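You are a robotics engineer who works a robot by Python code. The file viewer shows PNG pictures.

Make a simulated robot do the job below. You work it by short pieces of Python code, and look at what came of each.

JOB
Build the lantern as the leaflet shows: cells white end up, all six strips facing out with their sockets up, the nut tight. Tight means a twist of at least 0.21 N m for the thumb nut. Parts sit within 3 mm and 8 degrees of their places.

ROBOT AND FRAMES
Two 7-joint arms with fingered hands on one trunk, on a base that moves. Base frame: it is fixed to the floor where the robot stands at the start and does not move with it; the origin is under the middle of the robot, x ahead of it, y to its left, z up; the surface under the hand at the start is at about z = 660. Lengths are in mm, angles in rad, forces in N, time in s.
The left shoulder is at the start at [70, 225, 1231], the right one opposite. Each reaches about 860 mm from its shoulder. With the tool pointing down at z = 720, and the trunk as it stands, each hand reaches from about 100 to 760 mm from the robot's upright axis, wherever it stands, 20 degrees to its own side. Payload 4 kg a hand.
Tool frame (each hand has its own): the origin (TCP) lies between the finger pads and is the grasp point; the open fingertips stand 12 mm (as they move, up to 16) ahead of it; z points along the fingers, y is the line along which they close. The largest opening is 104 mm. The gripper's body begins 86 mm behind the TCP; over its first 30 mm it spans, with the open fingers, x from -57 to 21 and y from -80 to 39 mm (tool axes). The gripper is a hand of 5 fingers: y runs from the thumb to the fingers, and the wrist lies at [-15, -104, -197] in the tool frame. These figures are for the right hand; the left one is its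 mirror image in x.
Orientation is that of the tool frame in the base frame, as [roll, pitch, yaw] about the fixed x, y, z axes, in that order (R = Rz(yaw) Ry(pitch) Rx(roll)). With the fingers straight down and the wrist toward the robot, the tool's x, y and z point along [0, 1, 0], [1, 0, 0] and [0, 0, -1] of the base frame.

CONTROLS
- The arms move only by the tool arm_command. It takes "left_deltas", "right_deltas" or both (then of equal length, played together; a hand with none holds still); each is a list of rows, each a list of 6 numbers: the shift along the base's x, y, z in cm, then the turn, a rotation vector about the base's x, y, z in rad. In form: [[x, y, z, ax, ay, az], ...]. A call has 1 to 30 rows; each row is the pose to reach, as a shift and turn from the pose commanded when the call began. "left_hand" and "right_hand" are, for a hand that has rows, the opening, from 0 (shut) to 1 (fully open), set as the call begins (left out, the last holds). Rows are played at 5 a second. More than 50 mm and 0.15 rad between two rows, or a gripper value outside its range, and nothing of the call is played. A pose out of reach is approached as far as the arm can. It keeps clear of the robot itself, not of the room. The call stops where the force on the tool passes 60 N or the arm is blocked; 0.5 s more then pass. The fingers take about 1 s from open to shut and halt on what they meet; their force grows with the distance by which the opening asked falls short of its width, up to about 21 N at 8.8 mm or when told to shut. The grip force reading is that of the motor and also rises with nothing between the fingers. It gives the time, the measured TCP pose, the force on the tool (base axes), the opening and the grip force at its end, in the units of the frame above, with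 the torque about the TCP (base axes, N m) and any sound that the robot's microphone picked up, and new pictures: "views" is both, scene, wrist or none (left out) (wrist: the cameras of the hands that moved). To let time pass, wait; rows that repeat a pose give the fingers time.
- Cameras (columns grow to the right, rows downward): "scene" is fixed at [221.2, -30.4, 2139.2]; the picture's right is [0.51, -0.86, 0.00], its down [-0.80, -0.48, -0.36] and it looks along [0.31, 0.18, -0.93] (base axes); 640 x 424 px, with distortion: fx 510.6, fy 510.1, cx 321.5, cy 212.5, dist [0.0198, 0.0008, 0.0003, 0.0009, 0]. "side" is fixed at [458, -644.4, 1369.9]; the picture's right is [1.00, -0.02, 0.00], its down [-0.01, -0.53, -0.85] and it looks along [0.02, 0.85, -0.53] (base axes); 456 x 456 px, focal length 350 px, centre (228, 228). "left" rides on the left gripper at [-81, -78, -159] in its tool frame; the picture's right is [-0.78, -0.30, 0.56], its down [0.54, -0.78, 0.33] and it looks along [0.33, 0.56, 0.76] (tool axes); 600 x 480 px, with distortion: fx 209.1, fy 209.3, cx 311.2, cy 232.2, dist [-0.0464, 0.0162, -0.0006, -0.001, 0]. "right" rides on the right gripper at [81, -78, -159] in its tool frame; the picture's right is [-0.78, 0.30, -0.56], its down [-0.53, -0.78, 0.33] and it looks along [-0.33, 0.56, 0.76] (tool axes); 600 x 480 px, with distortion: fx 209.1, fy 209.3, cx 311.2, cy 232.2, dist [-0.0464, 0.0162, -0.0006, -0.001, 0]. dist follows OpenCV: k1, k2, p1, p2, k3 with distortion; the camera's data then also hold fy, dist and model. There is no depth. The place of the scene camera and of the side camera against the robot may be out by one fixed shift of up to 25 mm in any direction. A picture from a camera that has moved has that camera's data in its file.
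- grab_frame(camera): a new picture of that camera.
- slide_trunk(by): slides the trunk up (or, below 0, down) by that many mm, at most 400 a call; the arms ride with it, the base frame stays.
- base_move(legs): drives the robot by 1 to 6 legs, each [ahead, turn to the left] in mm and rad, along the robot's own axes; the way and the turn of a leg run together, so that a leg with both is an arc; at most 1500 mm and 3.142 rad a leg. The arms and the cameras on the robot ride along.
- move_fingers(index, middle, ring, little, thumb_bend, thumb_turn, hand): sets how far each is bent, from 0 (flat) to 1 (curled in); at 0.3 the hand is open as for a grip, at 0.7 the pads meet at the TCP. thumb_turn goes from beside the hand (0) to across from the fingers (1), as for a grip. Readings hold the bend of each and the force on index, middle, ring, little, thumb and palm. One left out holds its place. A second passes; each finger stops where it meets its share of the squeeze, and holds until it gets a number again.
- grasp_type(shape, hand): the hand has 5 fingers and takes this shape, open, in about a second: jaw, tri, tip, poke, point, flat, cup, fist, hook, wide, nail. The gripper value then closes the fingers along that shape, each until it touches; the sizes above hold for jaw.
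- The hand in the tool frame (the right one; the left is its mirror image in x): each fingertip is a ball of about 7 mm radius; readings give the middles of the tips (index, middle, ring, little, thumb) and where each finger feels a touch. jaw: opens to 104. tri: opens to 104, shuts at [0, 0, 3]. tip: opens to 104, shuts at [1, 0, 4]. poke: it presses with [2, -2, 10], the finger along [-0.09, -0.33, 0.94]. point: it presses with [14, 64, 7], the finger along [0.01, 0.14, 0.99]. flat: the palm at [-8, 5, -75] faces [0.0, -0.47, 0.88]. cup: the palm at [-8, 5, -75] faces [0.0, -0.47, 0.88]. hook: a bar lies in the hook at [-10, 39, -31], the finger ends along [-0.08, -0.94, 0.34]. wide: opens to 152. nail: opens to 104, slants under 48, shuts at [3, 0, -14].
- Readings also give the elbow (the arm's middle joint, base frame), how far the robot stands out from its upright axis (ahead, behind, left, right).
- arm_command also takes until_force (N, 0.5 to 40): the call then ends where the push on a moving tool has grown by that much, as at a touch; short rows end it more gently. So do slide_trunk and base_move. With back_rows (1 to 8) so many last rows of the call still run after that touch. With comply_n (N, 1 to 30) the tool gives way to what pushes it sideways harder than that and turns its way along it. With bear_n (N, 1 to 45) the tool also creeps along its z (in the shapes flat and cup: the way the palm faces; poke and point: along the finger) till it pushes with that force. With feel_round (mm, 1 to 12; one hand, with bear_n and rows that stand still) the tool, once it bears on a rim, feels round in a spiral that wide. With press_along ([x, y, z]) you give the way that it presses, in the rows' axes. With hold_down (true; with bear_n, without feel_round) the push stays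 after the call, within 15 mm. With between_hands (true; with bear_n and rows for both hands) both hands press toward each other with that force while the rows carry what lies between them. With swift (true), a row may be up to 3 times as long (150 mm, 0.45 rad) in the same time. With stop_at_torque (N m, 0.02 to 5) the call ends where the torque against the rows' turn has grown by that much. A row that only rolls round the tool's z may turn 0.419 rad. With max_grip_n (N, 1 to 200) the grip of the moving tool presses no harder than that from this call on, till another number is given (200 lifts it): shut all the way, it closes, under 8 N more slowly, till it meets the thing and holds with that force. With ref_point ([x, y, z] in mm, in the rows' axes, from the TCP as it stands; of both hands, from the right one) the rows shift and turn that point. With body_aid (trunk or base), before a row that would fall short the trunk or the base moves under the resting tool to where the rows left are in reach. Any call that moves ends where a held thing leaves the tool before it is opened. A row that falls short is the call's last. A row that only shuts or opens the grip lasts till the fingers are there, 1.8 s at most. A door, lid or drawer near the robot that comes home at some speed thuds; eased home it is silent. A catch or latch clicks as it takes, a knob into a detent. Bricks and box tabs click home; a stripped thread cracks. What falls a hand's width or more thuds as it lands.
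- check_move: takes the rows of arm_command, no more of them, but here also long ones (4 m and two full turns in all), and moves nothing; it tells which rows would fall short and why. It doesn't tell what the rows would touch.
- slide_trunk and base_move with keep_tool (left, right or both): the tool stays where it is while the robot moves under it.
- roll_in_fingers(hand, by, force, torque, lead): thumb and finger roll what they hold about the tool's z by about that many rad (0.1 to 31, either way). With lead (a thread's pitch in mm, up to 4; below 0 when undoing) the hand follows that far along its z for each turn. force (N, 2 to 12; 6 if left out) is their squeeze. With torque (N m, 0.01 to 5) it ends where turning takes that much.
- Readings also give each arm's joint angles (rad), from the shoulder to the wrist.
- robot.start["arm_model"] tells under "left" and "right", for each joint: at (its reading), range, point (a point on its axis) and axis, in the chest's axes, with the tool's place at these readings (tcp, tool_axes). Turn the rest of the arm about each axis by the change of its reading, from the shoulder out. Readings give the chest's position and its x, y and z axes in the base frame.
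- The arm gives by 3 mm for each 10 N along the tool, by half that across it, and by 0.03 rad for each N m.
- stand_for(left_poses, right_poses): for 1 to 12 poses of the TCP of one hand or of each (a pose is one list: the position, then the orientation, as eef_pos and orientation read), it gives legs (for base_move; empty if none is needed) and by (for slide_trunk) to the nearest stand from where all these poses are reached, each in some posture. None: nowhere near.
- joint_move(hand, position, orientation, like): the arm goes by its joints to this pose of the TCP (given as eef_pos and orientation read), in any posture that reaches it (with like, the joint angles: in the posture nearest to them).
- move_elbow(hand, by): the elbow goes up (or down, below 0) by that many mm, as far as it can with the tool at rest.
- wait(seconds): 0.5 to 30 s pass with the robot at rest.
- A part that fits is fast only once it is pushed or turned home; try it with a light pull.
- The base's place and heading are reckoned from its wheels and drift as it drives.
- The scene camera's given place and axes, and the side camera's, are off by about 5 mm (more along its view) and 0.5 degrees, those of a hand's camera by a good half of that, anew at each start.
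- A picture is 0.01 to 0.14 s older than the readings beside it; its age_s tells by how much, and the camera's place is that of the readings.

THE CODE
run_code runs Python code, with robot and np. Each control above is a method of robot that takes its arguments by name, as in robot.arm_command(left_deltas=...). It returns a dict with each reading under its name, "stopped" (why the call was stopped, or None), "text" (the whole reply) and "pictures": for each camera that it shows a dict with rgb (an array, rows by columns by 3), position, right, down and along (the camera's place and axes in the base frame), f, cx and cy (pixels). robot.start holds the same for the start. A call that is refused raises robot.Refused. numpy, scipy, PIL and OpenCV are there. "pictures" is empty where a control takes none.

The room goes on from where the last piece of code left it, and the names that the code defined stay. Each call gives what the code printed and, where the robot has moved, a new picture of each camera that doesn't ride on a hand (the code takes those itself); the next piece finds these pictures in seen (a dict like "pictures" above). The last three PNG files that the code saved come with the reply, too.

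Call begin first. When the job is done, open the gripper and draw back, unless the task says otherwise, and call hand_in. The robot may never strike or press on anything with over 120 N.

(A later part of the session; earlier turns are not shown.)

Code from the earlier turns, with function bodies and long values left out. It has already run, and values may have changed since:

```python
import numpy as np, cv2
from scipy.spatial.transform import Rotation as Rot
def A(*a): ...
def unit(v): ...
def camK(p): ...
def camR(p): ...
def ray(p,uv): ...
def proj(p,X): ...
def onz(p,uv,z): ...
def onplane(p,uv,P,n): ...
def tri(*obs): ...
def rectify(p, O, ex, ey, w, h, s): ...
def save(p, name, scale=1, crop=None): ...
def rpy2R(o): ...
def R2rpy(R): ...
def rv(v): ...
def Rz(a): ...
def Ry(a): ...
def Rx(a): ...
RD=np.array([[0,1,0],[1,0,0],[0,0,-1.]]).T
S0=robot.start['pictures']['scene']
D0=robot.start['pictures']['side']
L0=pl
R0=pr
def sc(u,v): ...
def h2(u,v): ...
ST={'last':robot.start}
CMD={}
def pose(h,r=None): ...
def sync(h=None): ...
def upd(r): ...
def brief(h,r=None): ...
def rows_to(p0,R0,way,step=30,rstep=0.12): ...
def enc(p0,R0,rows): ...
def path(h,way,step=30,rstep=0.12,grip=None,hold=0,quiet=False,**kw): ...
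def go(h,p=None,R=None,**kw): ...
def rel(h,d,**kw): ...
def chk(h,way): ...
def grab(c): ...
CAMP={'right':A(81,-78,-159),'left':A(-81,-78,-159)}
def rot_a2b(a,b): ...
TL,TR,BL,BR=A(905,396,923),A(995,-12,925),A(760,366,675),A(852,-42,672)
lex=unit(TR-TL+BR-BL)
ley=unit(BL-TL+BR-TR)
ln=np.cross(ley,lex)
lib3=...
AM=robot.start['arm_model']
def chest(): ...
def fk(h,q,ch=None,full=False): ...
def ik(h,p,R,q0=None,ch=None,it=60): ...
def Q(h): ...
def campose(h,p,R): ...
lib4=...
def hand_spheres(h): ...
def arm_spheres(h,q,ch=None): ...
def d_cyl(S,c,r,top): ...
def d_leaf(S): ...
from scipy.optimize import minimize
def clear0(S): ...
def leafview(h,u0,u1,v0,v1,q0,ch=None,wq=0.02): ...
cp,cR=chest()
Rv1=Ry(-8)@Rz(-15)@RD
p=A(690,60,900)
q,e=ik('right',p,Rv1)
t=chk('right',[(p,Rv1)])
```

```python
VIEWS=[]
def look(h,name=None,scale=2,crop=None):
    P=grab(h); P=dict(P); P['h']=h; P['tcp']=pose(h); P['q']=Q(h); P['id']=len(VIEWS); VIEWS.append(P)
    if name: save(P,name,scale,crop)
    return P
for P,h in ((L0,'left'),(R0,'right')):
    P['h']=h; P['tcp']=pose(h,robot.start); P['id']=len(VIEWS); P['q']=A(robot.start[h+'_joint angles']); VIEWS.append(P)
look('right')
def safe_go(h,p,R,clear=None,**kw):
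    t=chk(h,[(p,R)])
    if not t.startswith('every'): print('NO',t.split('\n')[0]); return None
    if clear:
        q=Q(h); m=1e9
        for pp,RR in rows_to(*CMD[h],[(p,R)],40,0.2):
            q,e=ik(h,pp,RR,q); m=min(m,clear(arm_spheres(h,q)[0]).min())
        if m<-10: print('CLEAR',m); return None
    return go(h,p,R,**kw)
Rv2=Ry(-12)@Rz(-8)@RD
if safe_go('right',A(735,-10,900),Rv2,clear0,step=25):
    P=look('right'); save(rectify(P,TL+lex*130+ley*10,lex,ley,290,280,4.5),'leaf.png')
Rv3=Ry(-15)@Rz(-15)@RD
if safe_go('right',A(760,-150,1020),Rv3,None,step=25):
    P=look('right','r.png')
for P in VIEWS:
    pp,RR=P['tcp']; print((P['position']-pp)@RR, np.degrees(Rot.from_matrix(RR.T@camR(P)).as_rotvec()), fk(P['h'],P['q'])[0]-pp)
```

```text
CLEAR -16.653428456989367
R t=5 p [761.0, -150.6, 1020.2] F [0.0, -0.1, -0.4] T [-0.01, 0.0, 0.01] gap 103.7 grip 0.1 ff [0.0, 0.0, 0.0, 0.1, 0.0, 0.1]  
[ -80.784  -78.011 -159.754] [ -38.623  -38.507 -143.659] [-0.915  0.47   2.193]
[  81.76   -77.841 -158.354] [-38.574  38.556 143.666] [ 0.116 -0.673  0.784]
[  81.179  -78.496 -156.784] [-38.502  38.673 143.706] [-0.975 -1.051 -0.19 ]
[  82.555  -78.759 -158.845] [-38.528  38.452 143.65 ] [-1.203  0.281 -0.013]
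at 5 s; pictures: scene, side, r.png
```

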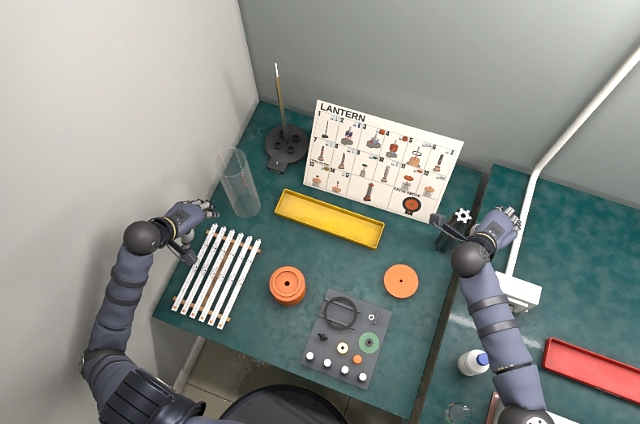

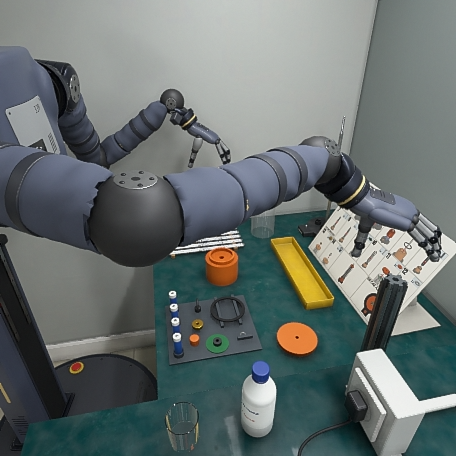

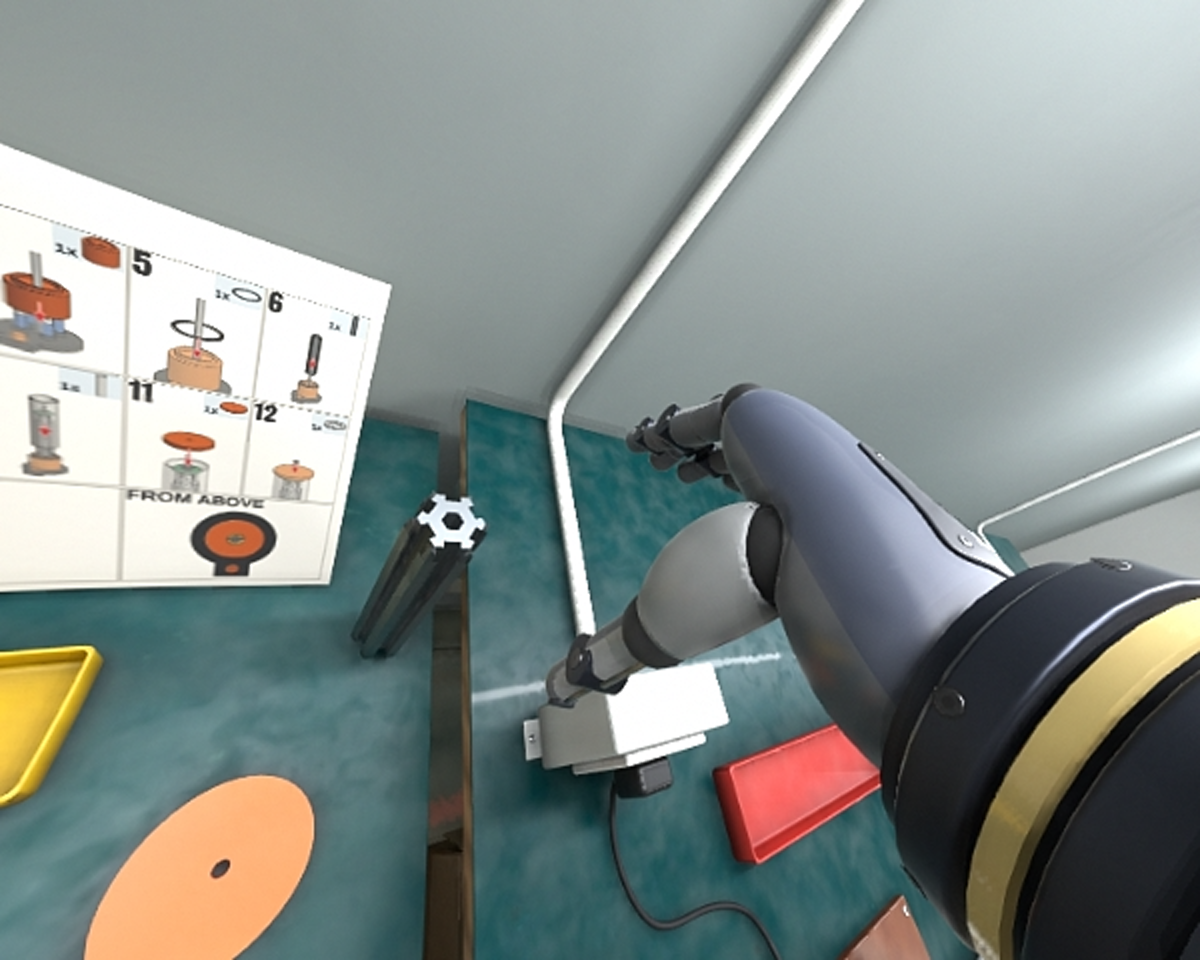

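```python
P=VIEWS[-1]
save(rectify(P,TL+lex*190+ley*10,lex,ley,230,280,4),'leaf.png')
X,res=tri((P,h2(452,521)),(S0,sc(1252,661)),(D0,(396,279))); print(X,res)
save(rectify(P,A(X[0]+35,X[1]+35,X[2]),A(0,-1,0),A(-1,0,0),70,70,12),'core.png')
save(P,'c2.png',8,(165,235,255,340))
```

```text
[813.545 -99.247 905.87 ] [5.5 4.  2.7]
at 5 s; pictures: leaf.png, core.png, c2.png
```

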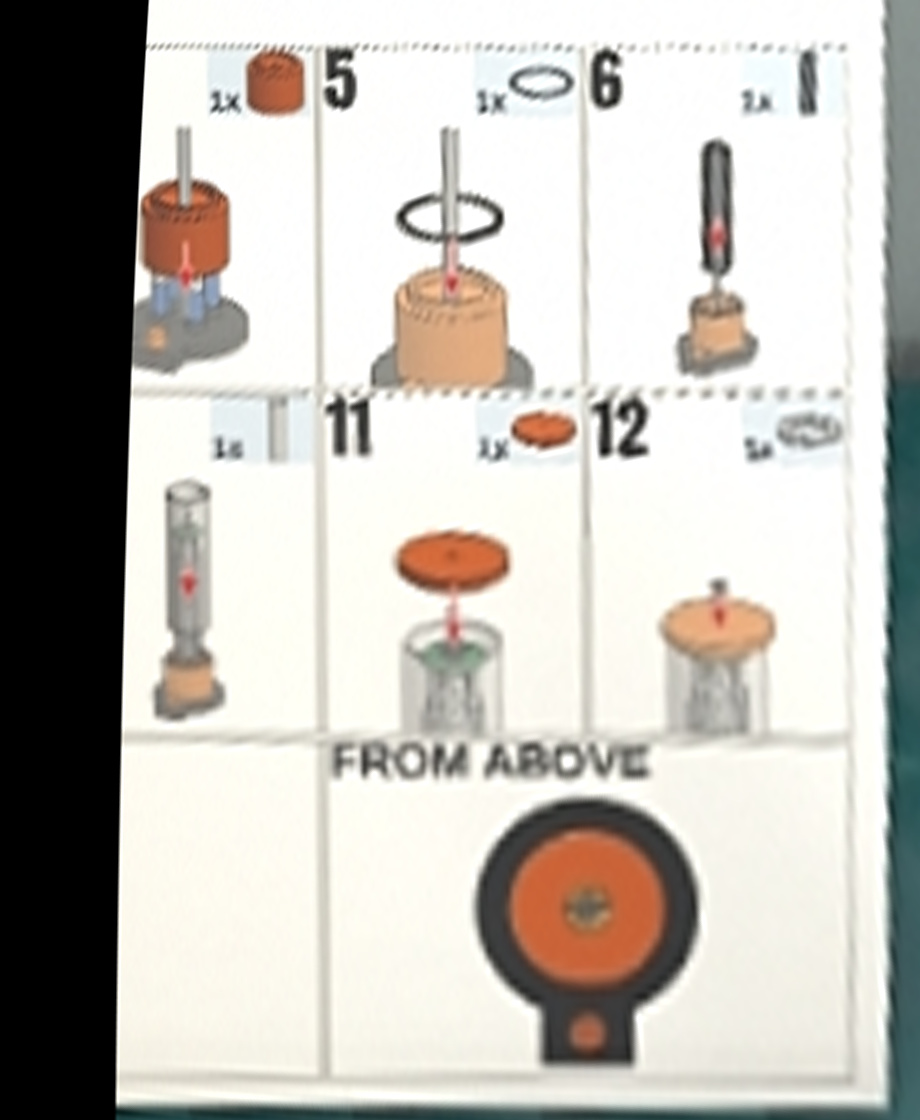

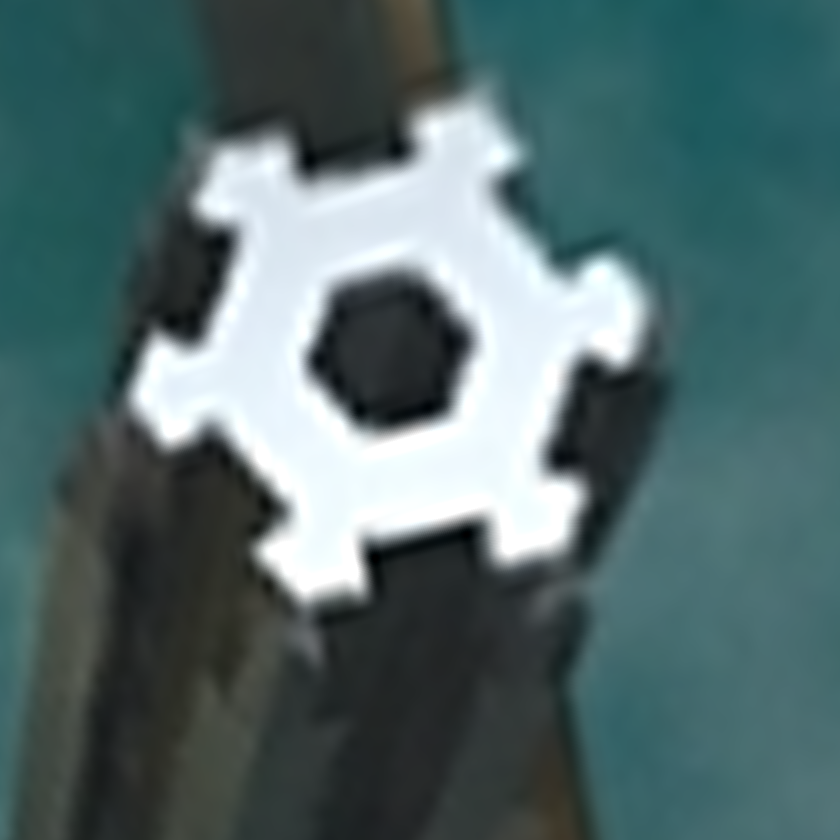

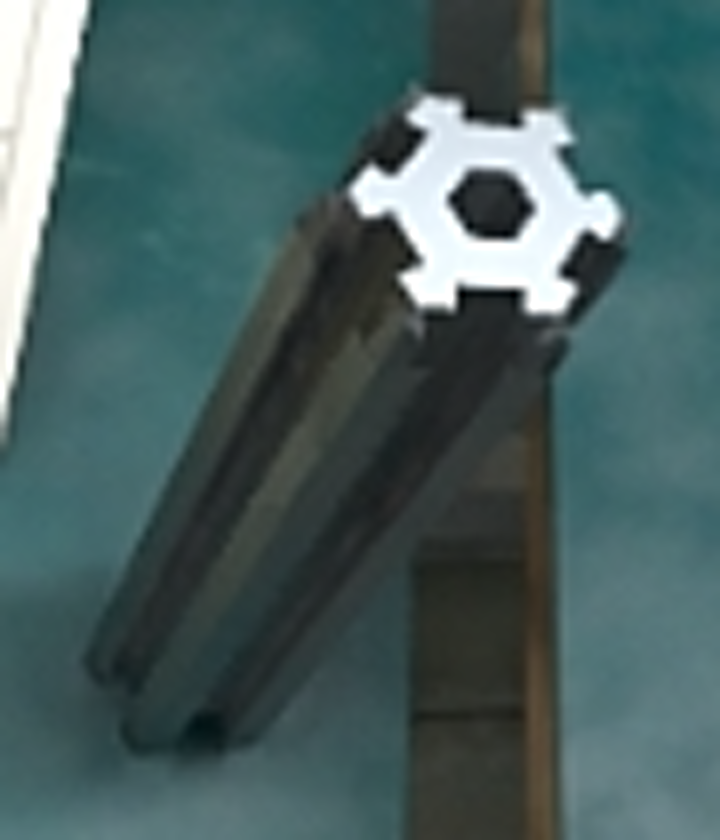

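```python
S1=seen['scene']; D1=seen['side']
print('floor/wall',onz(S1,[(201,339),(181,382)],0), onz(D1,[(48,362),(150,346)],0))
print('bottle',tri((S1,(483,358)),(D1,(260,369))))
print('glass',tri((S1,(460,414)),(D1,(182,413))))
print('box',tri((S0,(540,288)),(D1,(419,400))),onz(S1,[(474,290),(490,280),(515,305),(536,303)],660))
print('table',onz(S1,[(152,316),(260,99),(486,173),(413,420),(300,370)],660))
print('base disc',onz(D1,[(48,362),(85,355),(130,361),(156,385)],250),onz(S1,[(222,415),(280,386),(345,420)],250))
print('wall corner',tri((S1,(260,99)),(D1,(355,210))))
```

```text
floor/wall [[202.522 532.42    0.   ]
 [ 26.391 502.928   0.   ]] [[-348.378  411.483    0.   ]
 [ 104.246  493.221    0.   ]]
bottle (array([ 514.168, -296.874,  894.038]), array([0.4, 0.4]))
glass (array([ 387.184, -319.121,  814.525]), array([2.3, 2.3]))
box (array([ 740.655, -349.48 ,  889.472]), array([0.3, 0.3])) [[ 731.643 -245.698  660.   ]
 [ 783.04  -273.516  660.   ]
 [ 752.008 -365.226  660.   ]
 [ 788.432 -414.706  660.   ]]
table [[ 189.327  517.602  660.   ]
 [ 961.282  652.992  660.   ]
 [1097.514 -120.001  660.   ]
 [ 326.039 -252.381  660.   ]
 [ 279.862   73.956  660.   ]]
base disc [[-201.218  218.79   250.   ]
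 [ -72.746  247.808  250.   ]
 [ 105.393  217.446  250.   ]
 [ 218.693  115.908  250.   ]] [[  34.222  255.619  250.   ]
 [ 214.847  135.001  250.   ]
 [ 235.951 -114.733  250.   ]]
wall corner (array([1002.204,  663.715,  635.437]), array([26.2, 26.2]))
at 5 s; pictures: none, as the robot has not moved
```

```python
lib5 = r'''
OBS=dict(tube=((610,476),45,955),rod=((855,485),8,1090),base=((855,485),75,700),core=((812,-102),25,912),housing=((457,226),55,745),
  bottle=((514,-297),45,900),glass=((387,-319),45,820),box=((765,-330),100,895),cells=((335,20),85,740))
def clearW(S,skip=()):
    out={k:d_cyl(S,*v).min() for k,v in OBS.items() if k not in skip}
    out['leaf']=d_leaf(S).min()
    if 'table' not in skip: out['table']=(S[:,2]-S[:,3]-665)[(S[:,0]+S[:,3]>280-0.176*S[:,1])].min(initial=1e3)
    out['lwall']=((505+0.176*S[:,0]-S[:,1])*0.985-S[:,3]).min()
    out['bwall']=((1075-0.176*S[:,1]-S[:,0])*0.985-S[:,3]).min()
    k=min(out,key=out.get); return out[k],k
def sim(h,way,skip=(),q=None,start=None,ch=None):
    q=Q(h) if q is None else q; m=(1e9,''); emax=0
    for pp,RR in rows_to(*(start or CMD[h]),way,25,0.12):
        q,e=ik(h,pp,RR,q,ch); emax=max(emax,e); m=min(m,clearW(arm_spheres(h,q,ch)[0],skip))
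    return m,emax,q
def mv(h,way,skip=(),margin=15,**kw):
    if isinstance(way,tuple): way=[way]
    t=chk(h,way)
    if not t.startswith('every'): raise RuntimeError('NO '+t.split('\n')[0])
    m,e,q=sim(h,way,skip)
    if m[0]<margin: raise RuntimeError('CLEAR %s'%(m,))
    r=path(h,way,**kw)
    if r['stopped'] and not (kw.get('until_force') or kw.get('stop_at_torque')): raise RuntimeError('stopped '+str(r['stopped']))
    return r
def cam2tcp(h,C,R): return A(C)-R@CAMP[h]
'''
open('lib5.py','w').write(lib5); exec(lib5)
mv('right',[(A(600,-100,1020),RD),(A(560,-60,880),RD)]); look('right','r1.png')
R=Rz(25)@Ry(15)@RD
mv('right',(A(450,-20,830),R)); look('right','r2.png')
R=Rz(10)@Rx(20)@RD
mv('right',(A(440,-60,830),R)); look('right','r3.png')
print(Q('right'),ST['last']['right_elbow'])
```

```text
R t=8 p [561.1, -62.6, 880.0] F [0.3, 0.9, 0.7] T [0.02, 0.0, -0.01] gap 103.7 grip 0.0 ff [0.0, 0.1, 0.0, 0.0, 0.1, 0.0]  
R t=9 p [450.5, -21.1, 830.8] F [0.4, 0.1, 0.2] T [0.01, -0.01, -0.02] gap 103.7 grip 0.0 ff [0.1, 0.0, 0.1, 0.1, 0.0, 0.0]  
R t=11 p [441.4, -60.5, 830.6] F [0.3, 0.6, -0.3] T [-0.01, -0.01, -0.02] gap 103.7 grip 0.0 ff [0.0, 0.0, 0.1, 0.0, 0.0, 0.0]  
[ 0.972  0.803 -1.641  2.063 -2.805  0.871 -1.564] [270.0, -446.1, 1090.9]
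at 11 s; pictures: scene, side, r1.png, r2.png, r3.png
```

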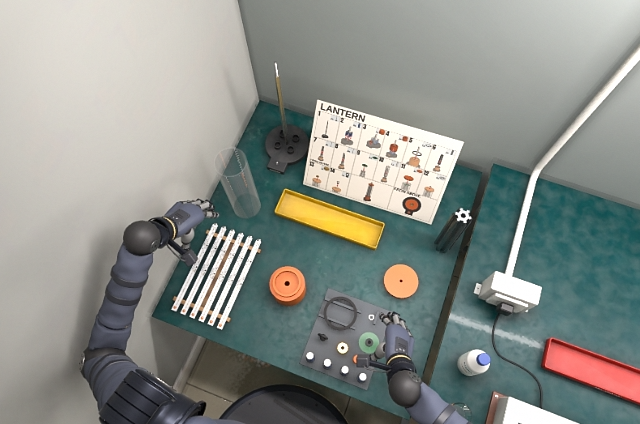

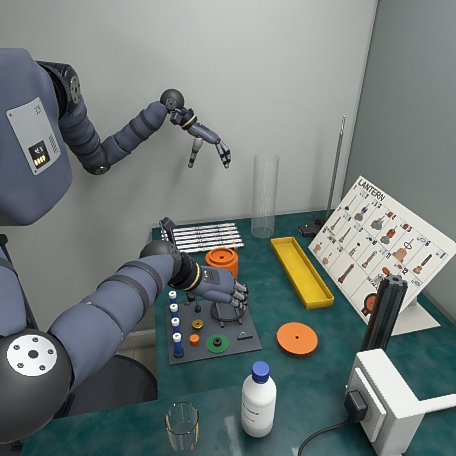

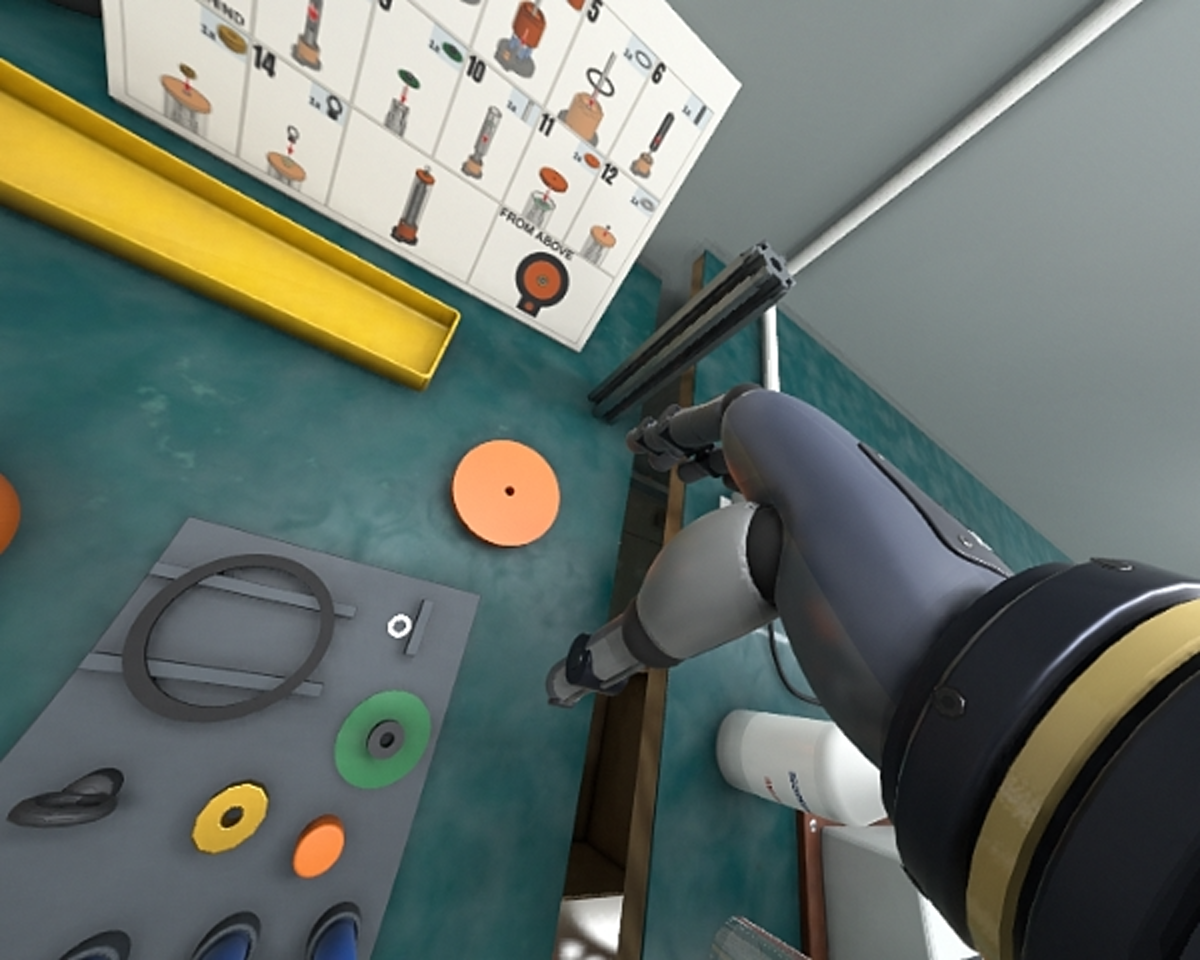

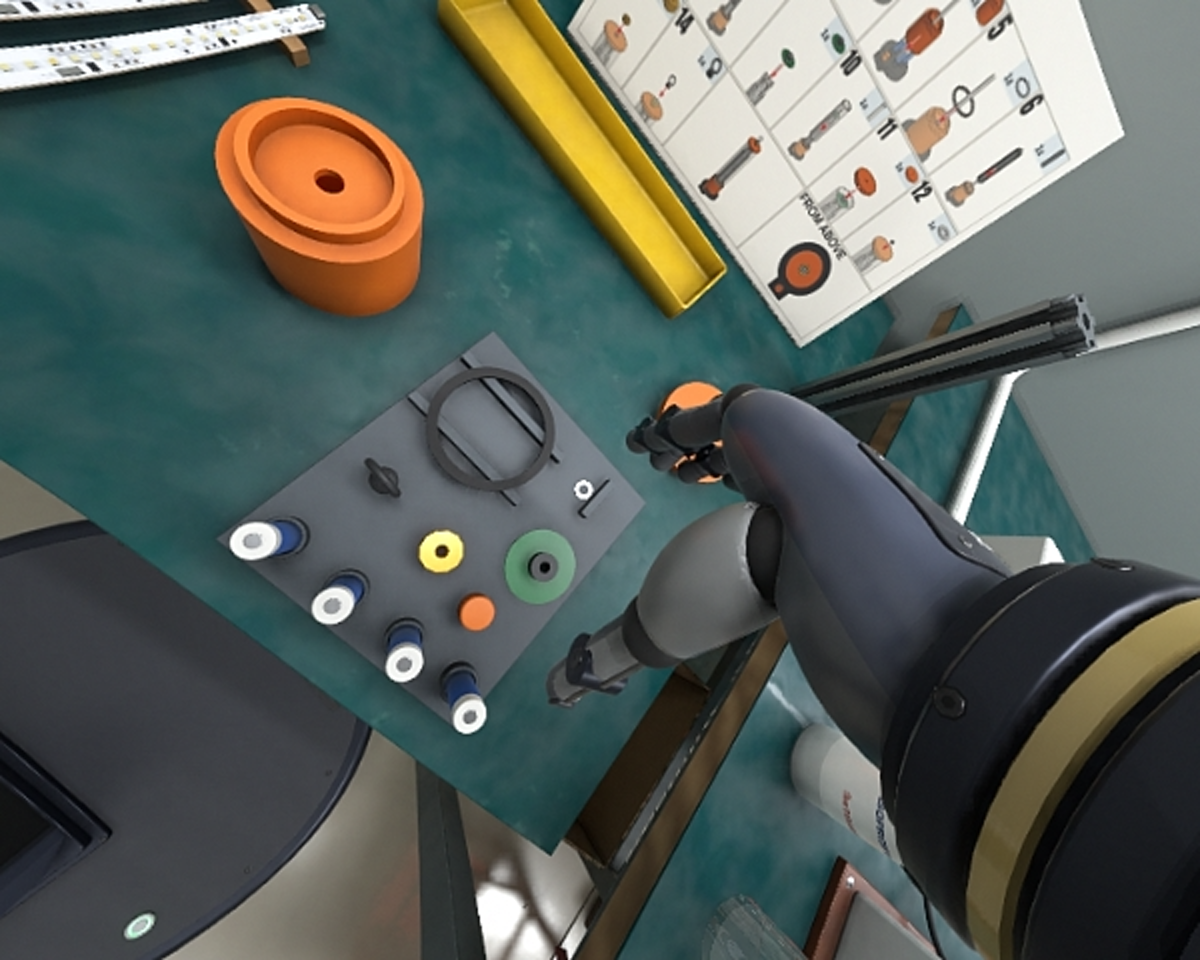

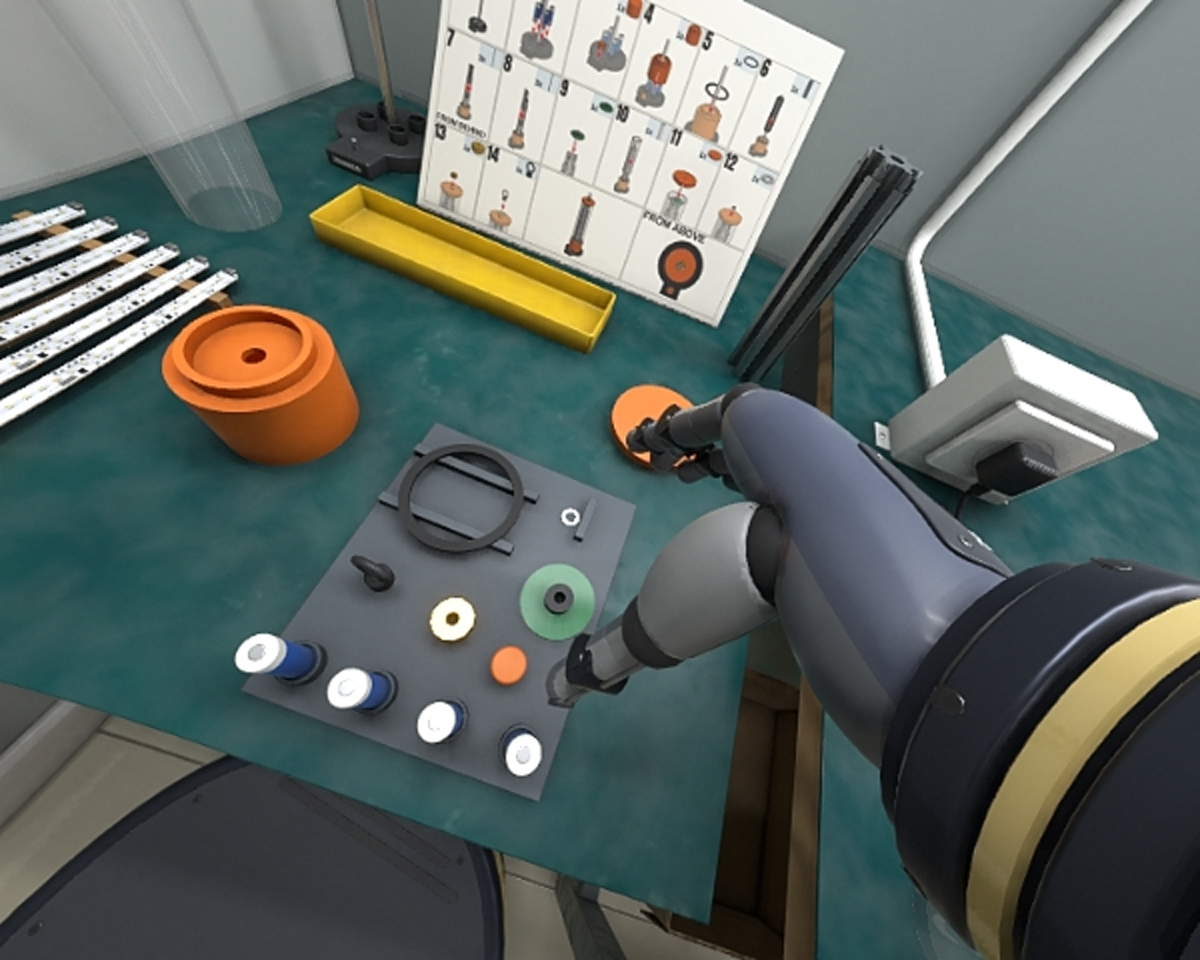

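```python
R=Rz(-25)@Ry(10)@Rx(-5)@RD
mv('right',[(A(440,20,900),RD),(A(440,80,860),R)],quiet=True); look('right')
R=Rz(35)@Ry(0)@Rx(-10)@RD
mv('right',(A(520,130,850),R),quiet=True); look('right','r1.png')
R=Rz(55)@Ry(-5)@Rx(15)@RD
mv('right',(A(500,150,850),R),quiet=True); look('right','r2.png')
R=Rz(15)@Ry(20)@Rx(-10)@RD
mv('right',(A(400,-40,790),R),quiet=True); look('right','r3.png')
mv('right',(A(480,-120,1000),RD))
print(Q('right'),ST['last']['right_elbow'])
r=upd(robot.move_elbow(hand='left',by=-20)); print(r['left_elbow'],r['stands out'],r['left_joint angles'],r['stopped']); print(r['text'][-300:])
```

```text
R t=21 p [478.4, -121.3, 998.4] F [-0.8, -0.3, 0.0] T [0.03, 0.0, -0.02] gap 103.7 grip 0.1 ff [0.1, 0.0, 0.0, 0.0, 0.0, 0.0]  
[ 1.656  0.763 -1.791  2.227 -2.272  1.37  -1.555] [322.2, -439.6, 1250.2]
[72.8, 406.8, 956.5] [555.0, 270.0, 502.0, 508.0] [-0.044, 0.56, 0.565, 2.129, 0.761, -1.648, -0.105] None
, -2.272, 1.372, -1.553]
right_elbow: [321.4, -438.7, 1246.8]
trunk travel left (down, up): [-726.0, 214.0]
robot x, y, heading: [0.1, -0.2, -0.0]
stands out: [555.0, 270.0, 502.0, 508.0]
chest position: [0.6, 0.2, 1230.9]
chest axes: [[1.0, 0.0, -0.0007], [0.0, 1.0, 0.0003], [0.0007, -0.0003, 1.0]]
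at 22 s; pictures: scene, side, r1.png, r2.png, r3.png
```

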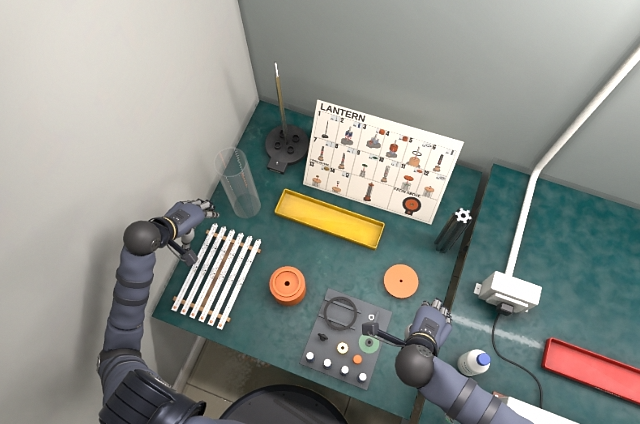

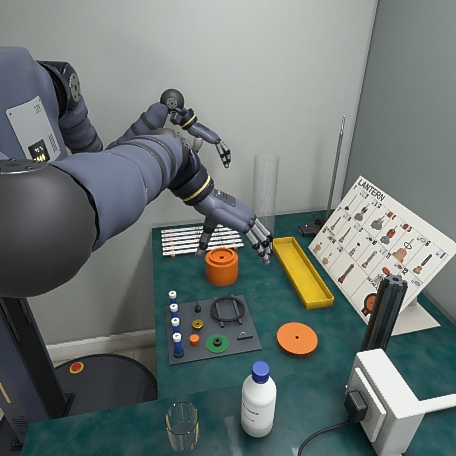

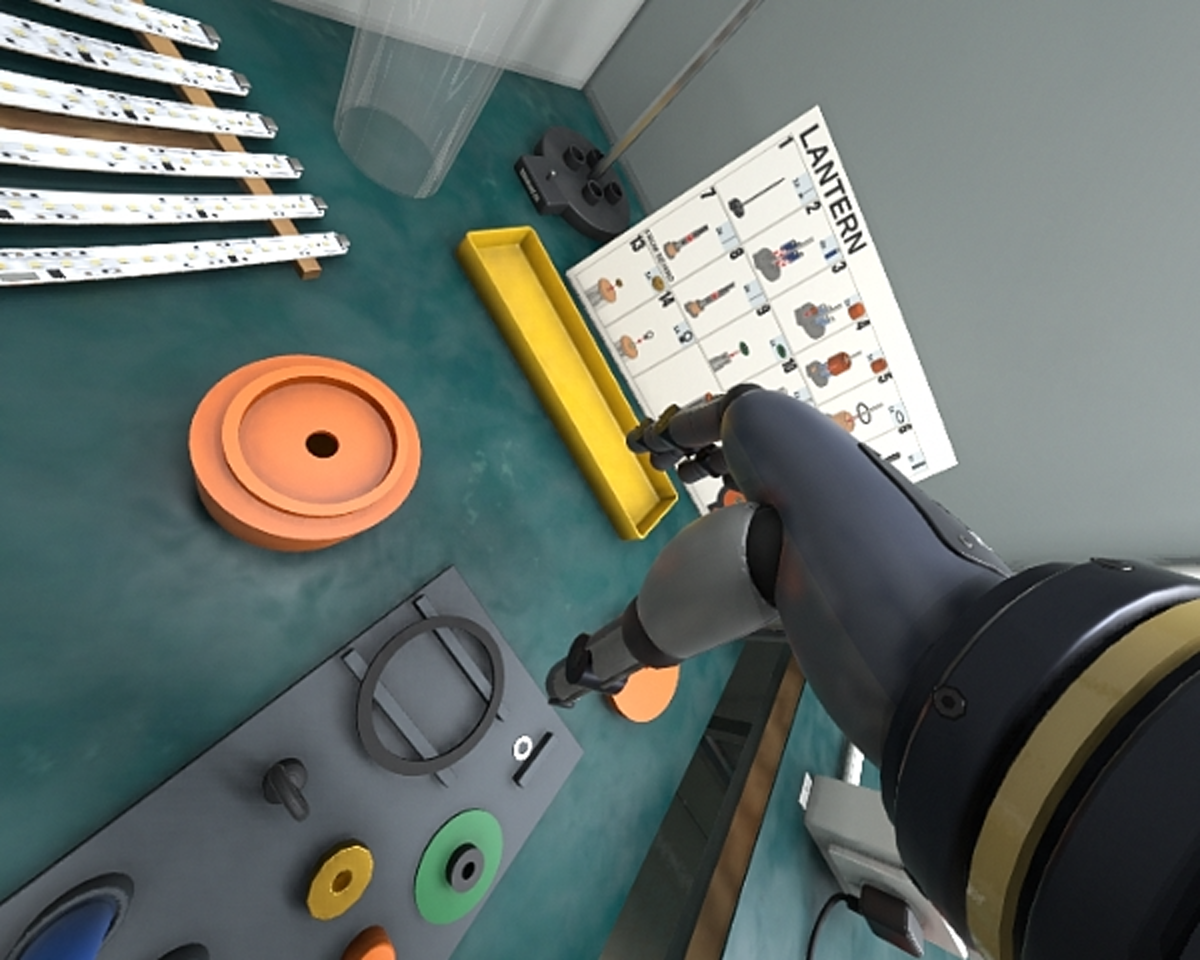

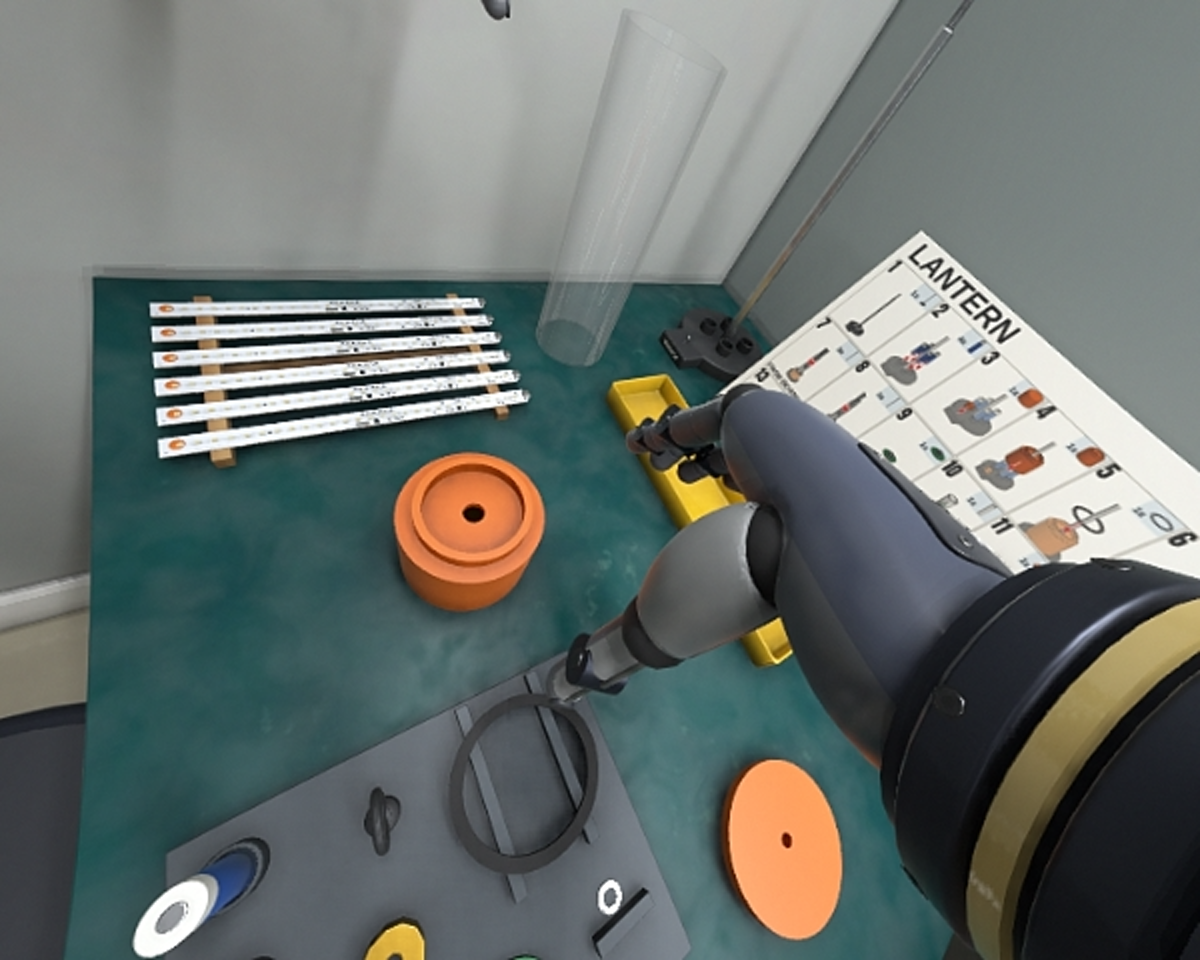

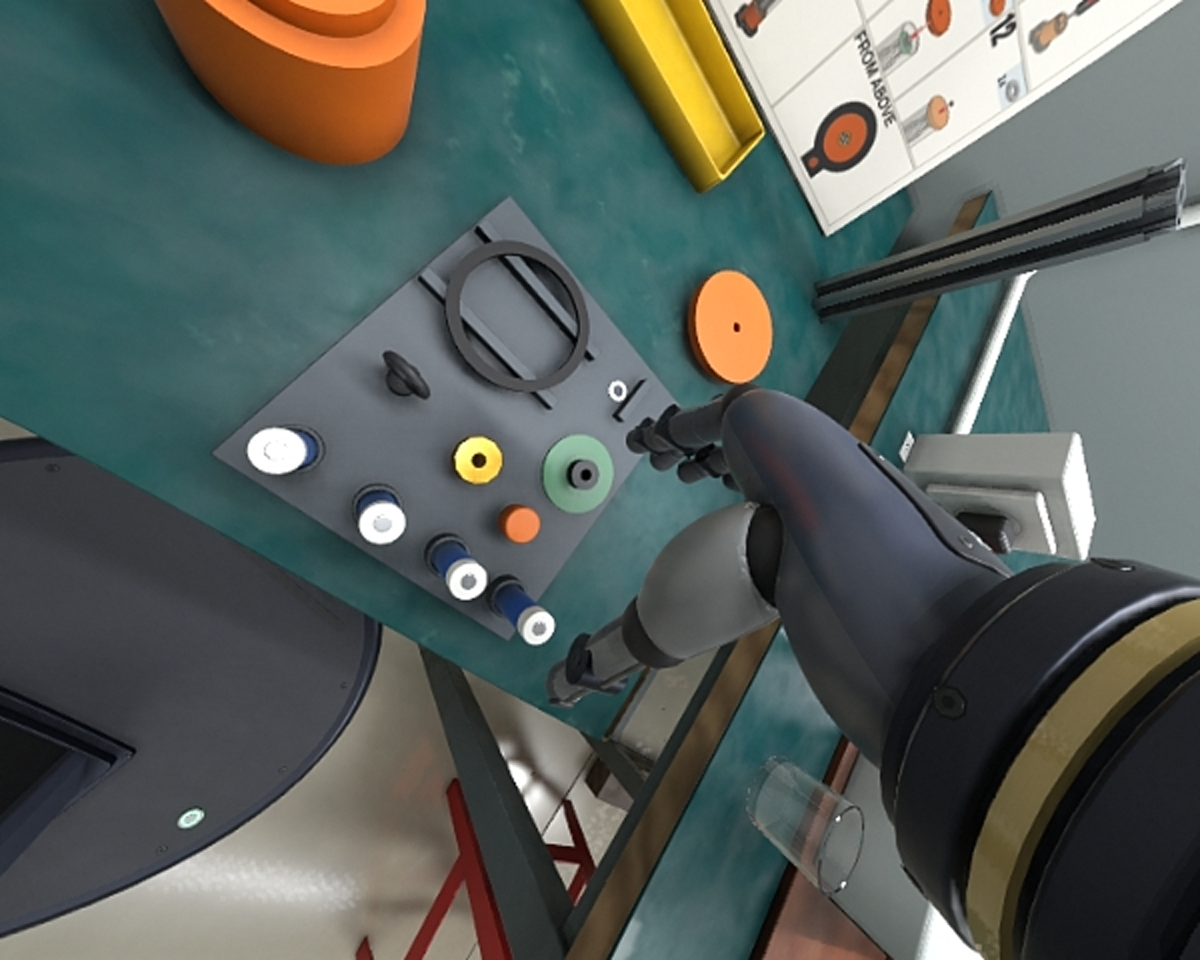

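```python
def el(h): 
    r=ST['last']; print('  q',Q(h),'elbow',r[h+'_elbow'],'out',r['stands out'],'chest z',r['chest position'][2],'clear',clearW(arm_spheres(h,Q(h))[0]))
el('left')
mv('left',(A(470,360,930),RD),margin=10); el('left'); look('left')
for p,R,n in [(A(470,350,850),Rz(15)@RD,'l1.png'),(A(480,340,850),Rz(-20)@Ry(5)@RD,'l2.png'),(A(500,300,880),Rz(10)@Ry(-10)@Rx(15)@RD,'l3.png')]:
    print(sim('left',[(p,R)]))
    mv('left',(p,R),margin=10); el('left'); look('left',n)
    if ST['last']['left_elbow'][1]>430: break
```

```text
q [-0.044  0.56   0.565  2.129  0.761 -1.648 -0.105] elbow [72.8, 406.8, 956.5] out [555.0, 270.0, 502.0, 508.0] chest z 1230.9 clear (np.float64(45.11683581479967), 'lwall')
L t=23 p [471.0, 360.1, 931.4] F [-0.2, -1.0, 0.1] T [-0.01, 0.01, -0.01] gap 103.6 grip 0.1 ff [0.0, 0.0, 0.1, 0.0, 0.0, 0.0]  
  q [ 0.093  0.485  0.246  2.122  0.539 -1.616  0.061] elbow [115.8, 383.8, 948.3] out [555.0, 270.0, 451.0, 508.0] chest z 1230.8 clear (np.float64(55.158929979690214), 'tube')
((np.float64(57.02515427606531), 'tube'), 8.819376849093748e-06, array([-0.024,  0.324,  0.166,  2.056,  0.203, -1.432,  0.244]))
L t=24 p [471.4, 350.0, 851.4] F [0.0, 0.4, 0.6] T [0.0, 0.01, 0.0] gap 103.6 grip 0.0 ff [0.1, 0.1, 0.0, 0.1, 0.0, 0.1]  
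  q [-0.021  0.318  0.171  2.056  0.202 -1.431  0.239] elbow [81.5, 331.6, 916.4] out [555.0, 270.0, 416.0, 509.0] chest z 1230.3 clear (np.float64(61.94834834534717), 'tube')
((np.float64(61.6059252649371), 'tube'), 1.0209149011581454e-05, array([ 0.077,  0.533,  0.11 ,  1.885,  0.715, -1.432, -0.256]))
L t=25 p [480.9, 339.9, 850.2] F [-0.2, 0.3, -0.2] T [-0.02, 0.01, 0.02] gap 103.6 grip 0.1 ff [0.0, 0.0, 0.0, 0.1, 0.0, 0.0]  
  q [ 0.077  0.536  0.112  1.885  0.721 -1.435 -0.255] elbow [114.4, 394.7, 950.4] out [561.0, 270.0, 462.0, 508.0] chest z 1230.3 clear (np.float64(65.13003658767744), 'lwall')
((np.float64(74.51021521473828), 'lwall'), 6.338980530355192e-05, array([ 0.043,  0.261, -0.116,  2.113, -0.222, -1.415,  0.269]))
L t=27 p [499.0, 297.9, 880.9] F [0.6, -0.3, -0.2] T [0.0, 0.01, 0.03] gap 103.6 grip 0.1 ff [0.1, 0.0, 0.0, 0.1, 0.1, 0.0]  
  q [ 0.038  0.248 -0.108  2.115 -0.229 -1.412  0.257] elbow [100.8, 306.1, 913.0] out [570.0, 270.0, 365.0, 509.0] chest z 1230.7 clear (np.float64(92.52130809954036), 'tube')
at 27 s; pictures: scene, side, l1.png, l2.png, l3.png
```

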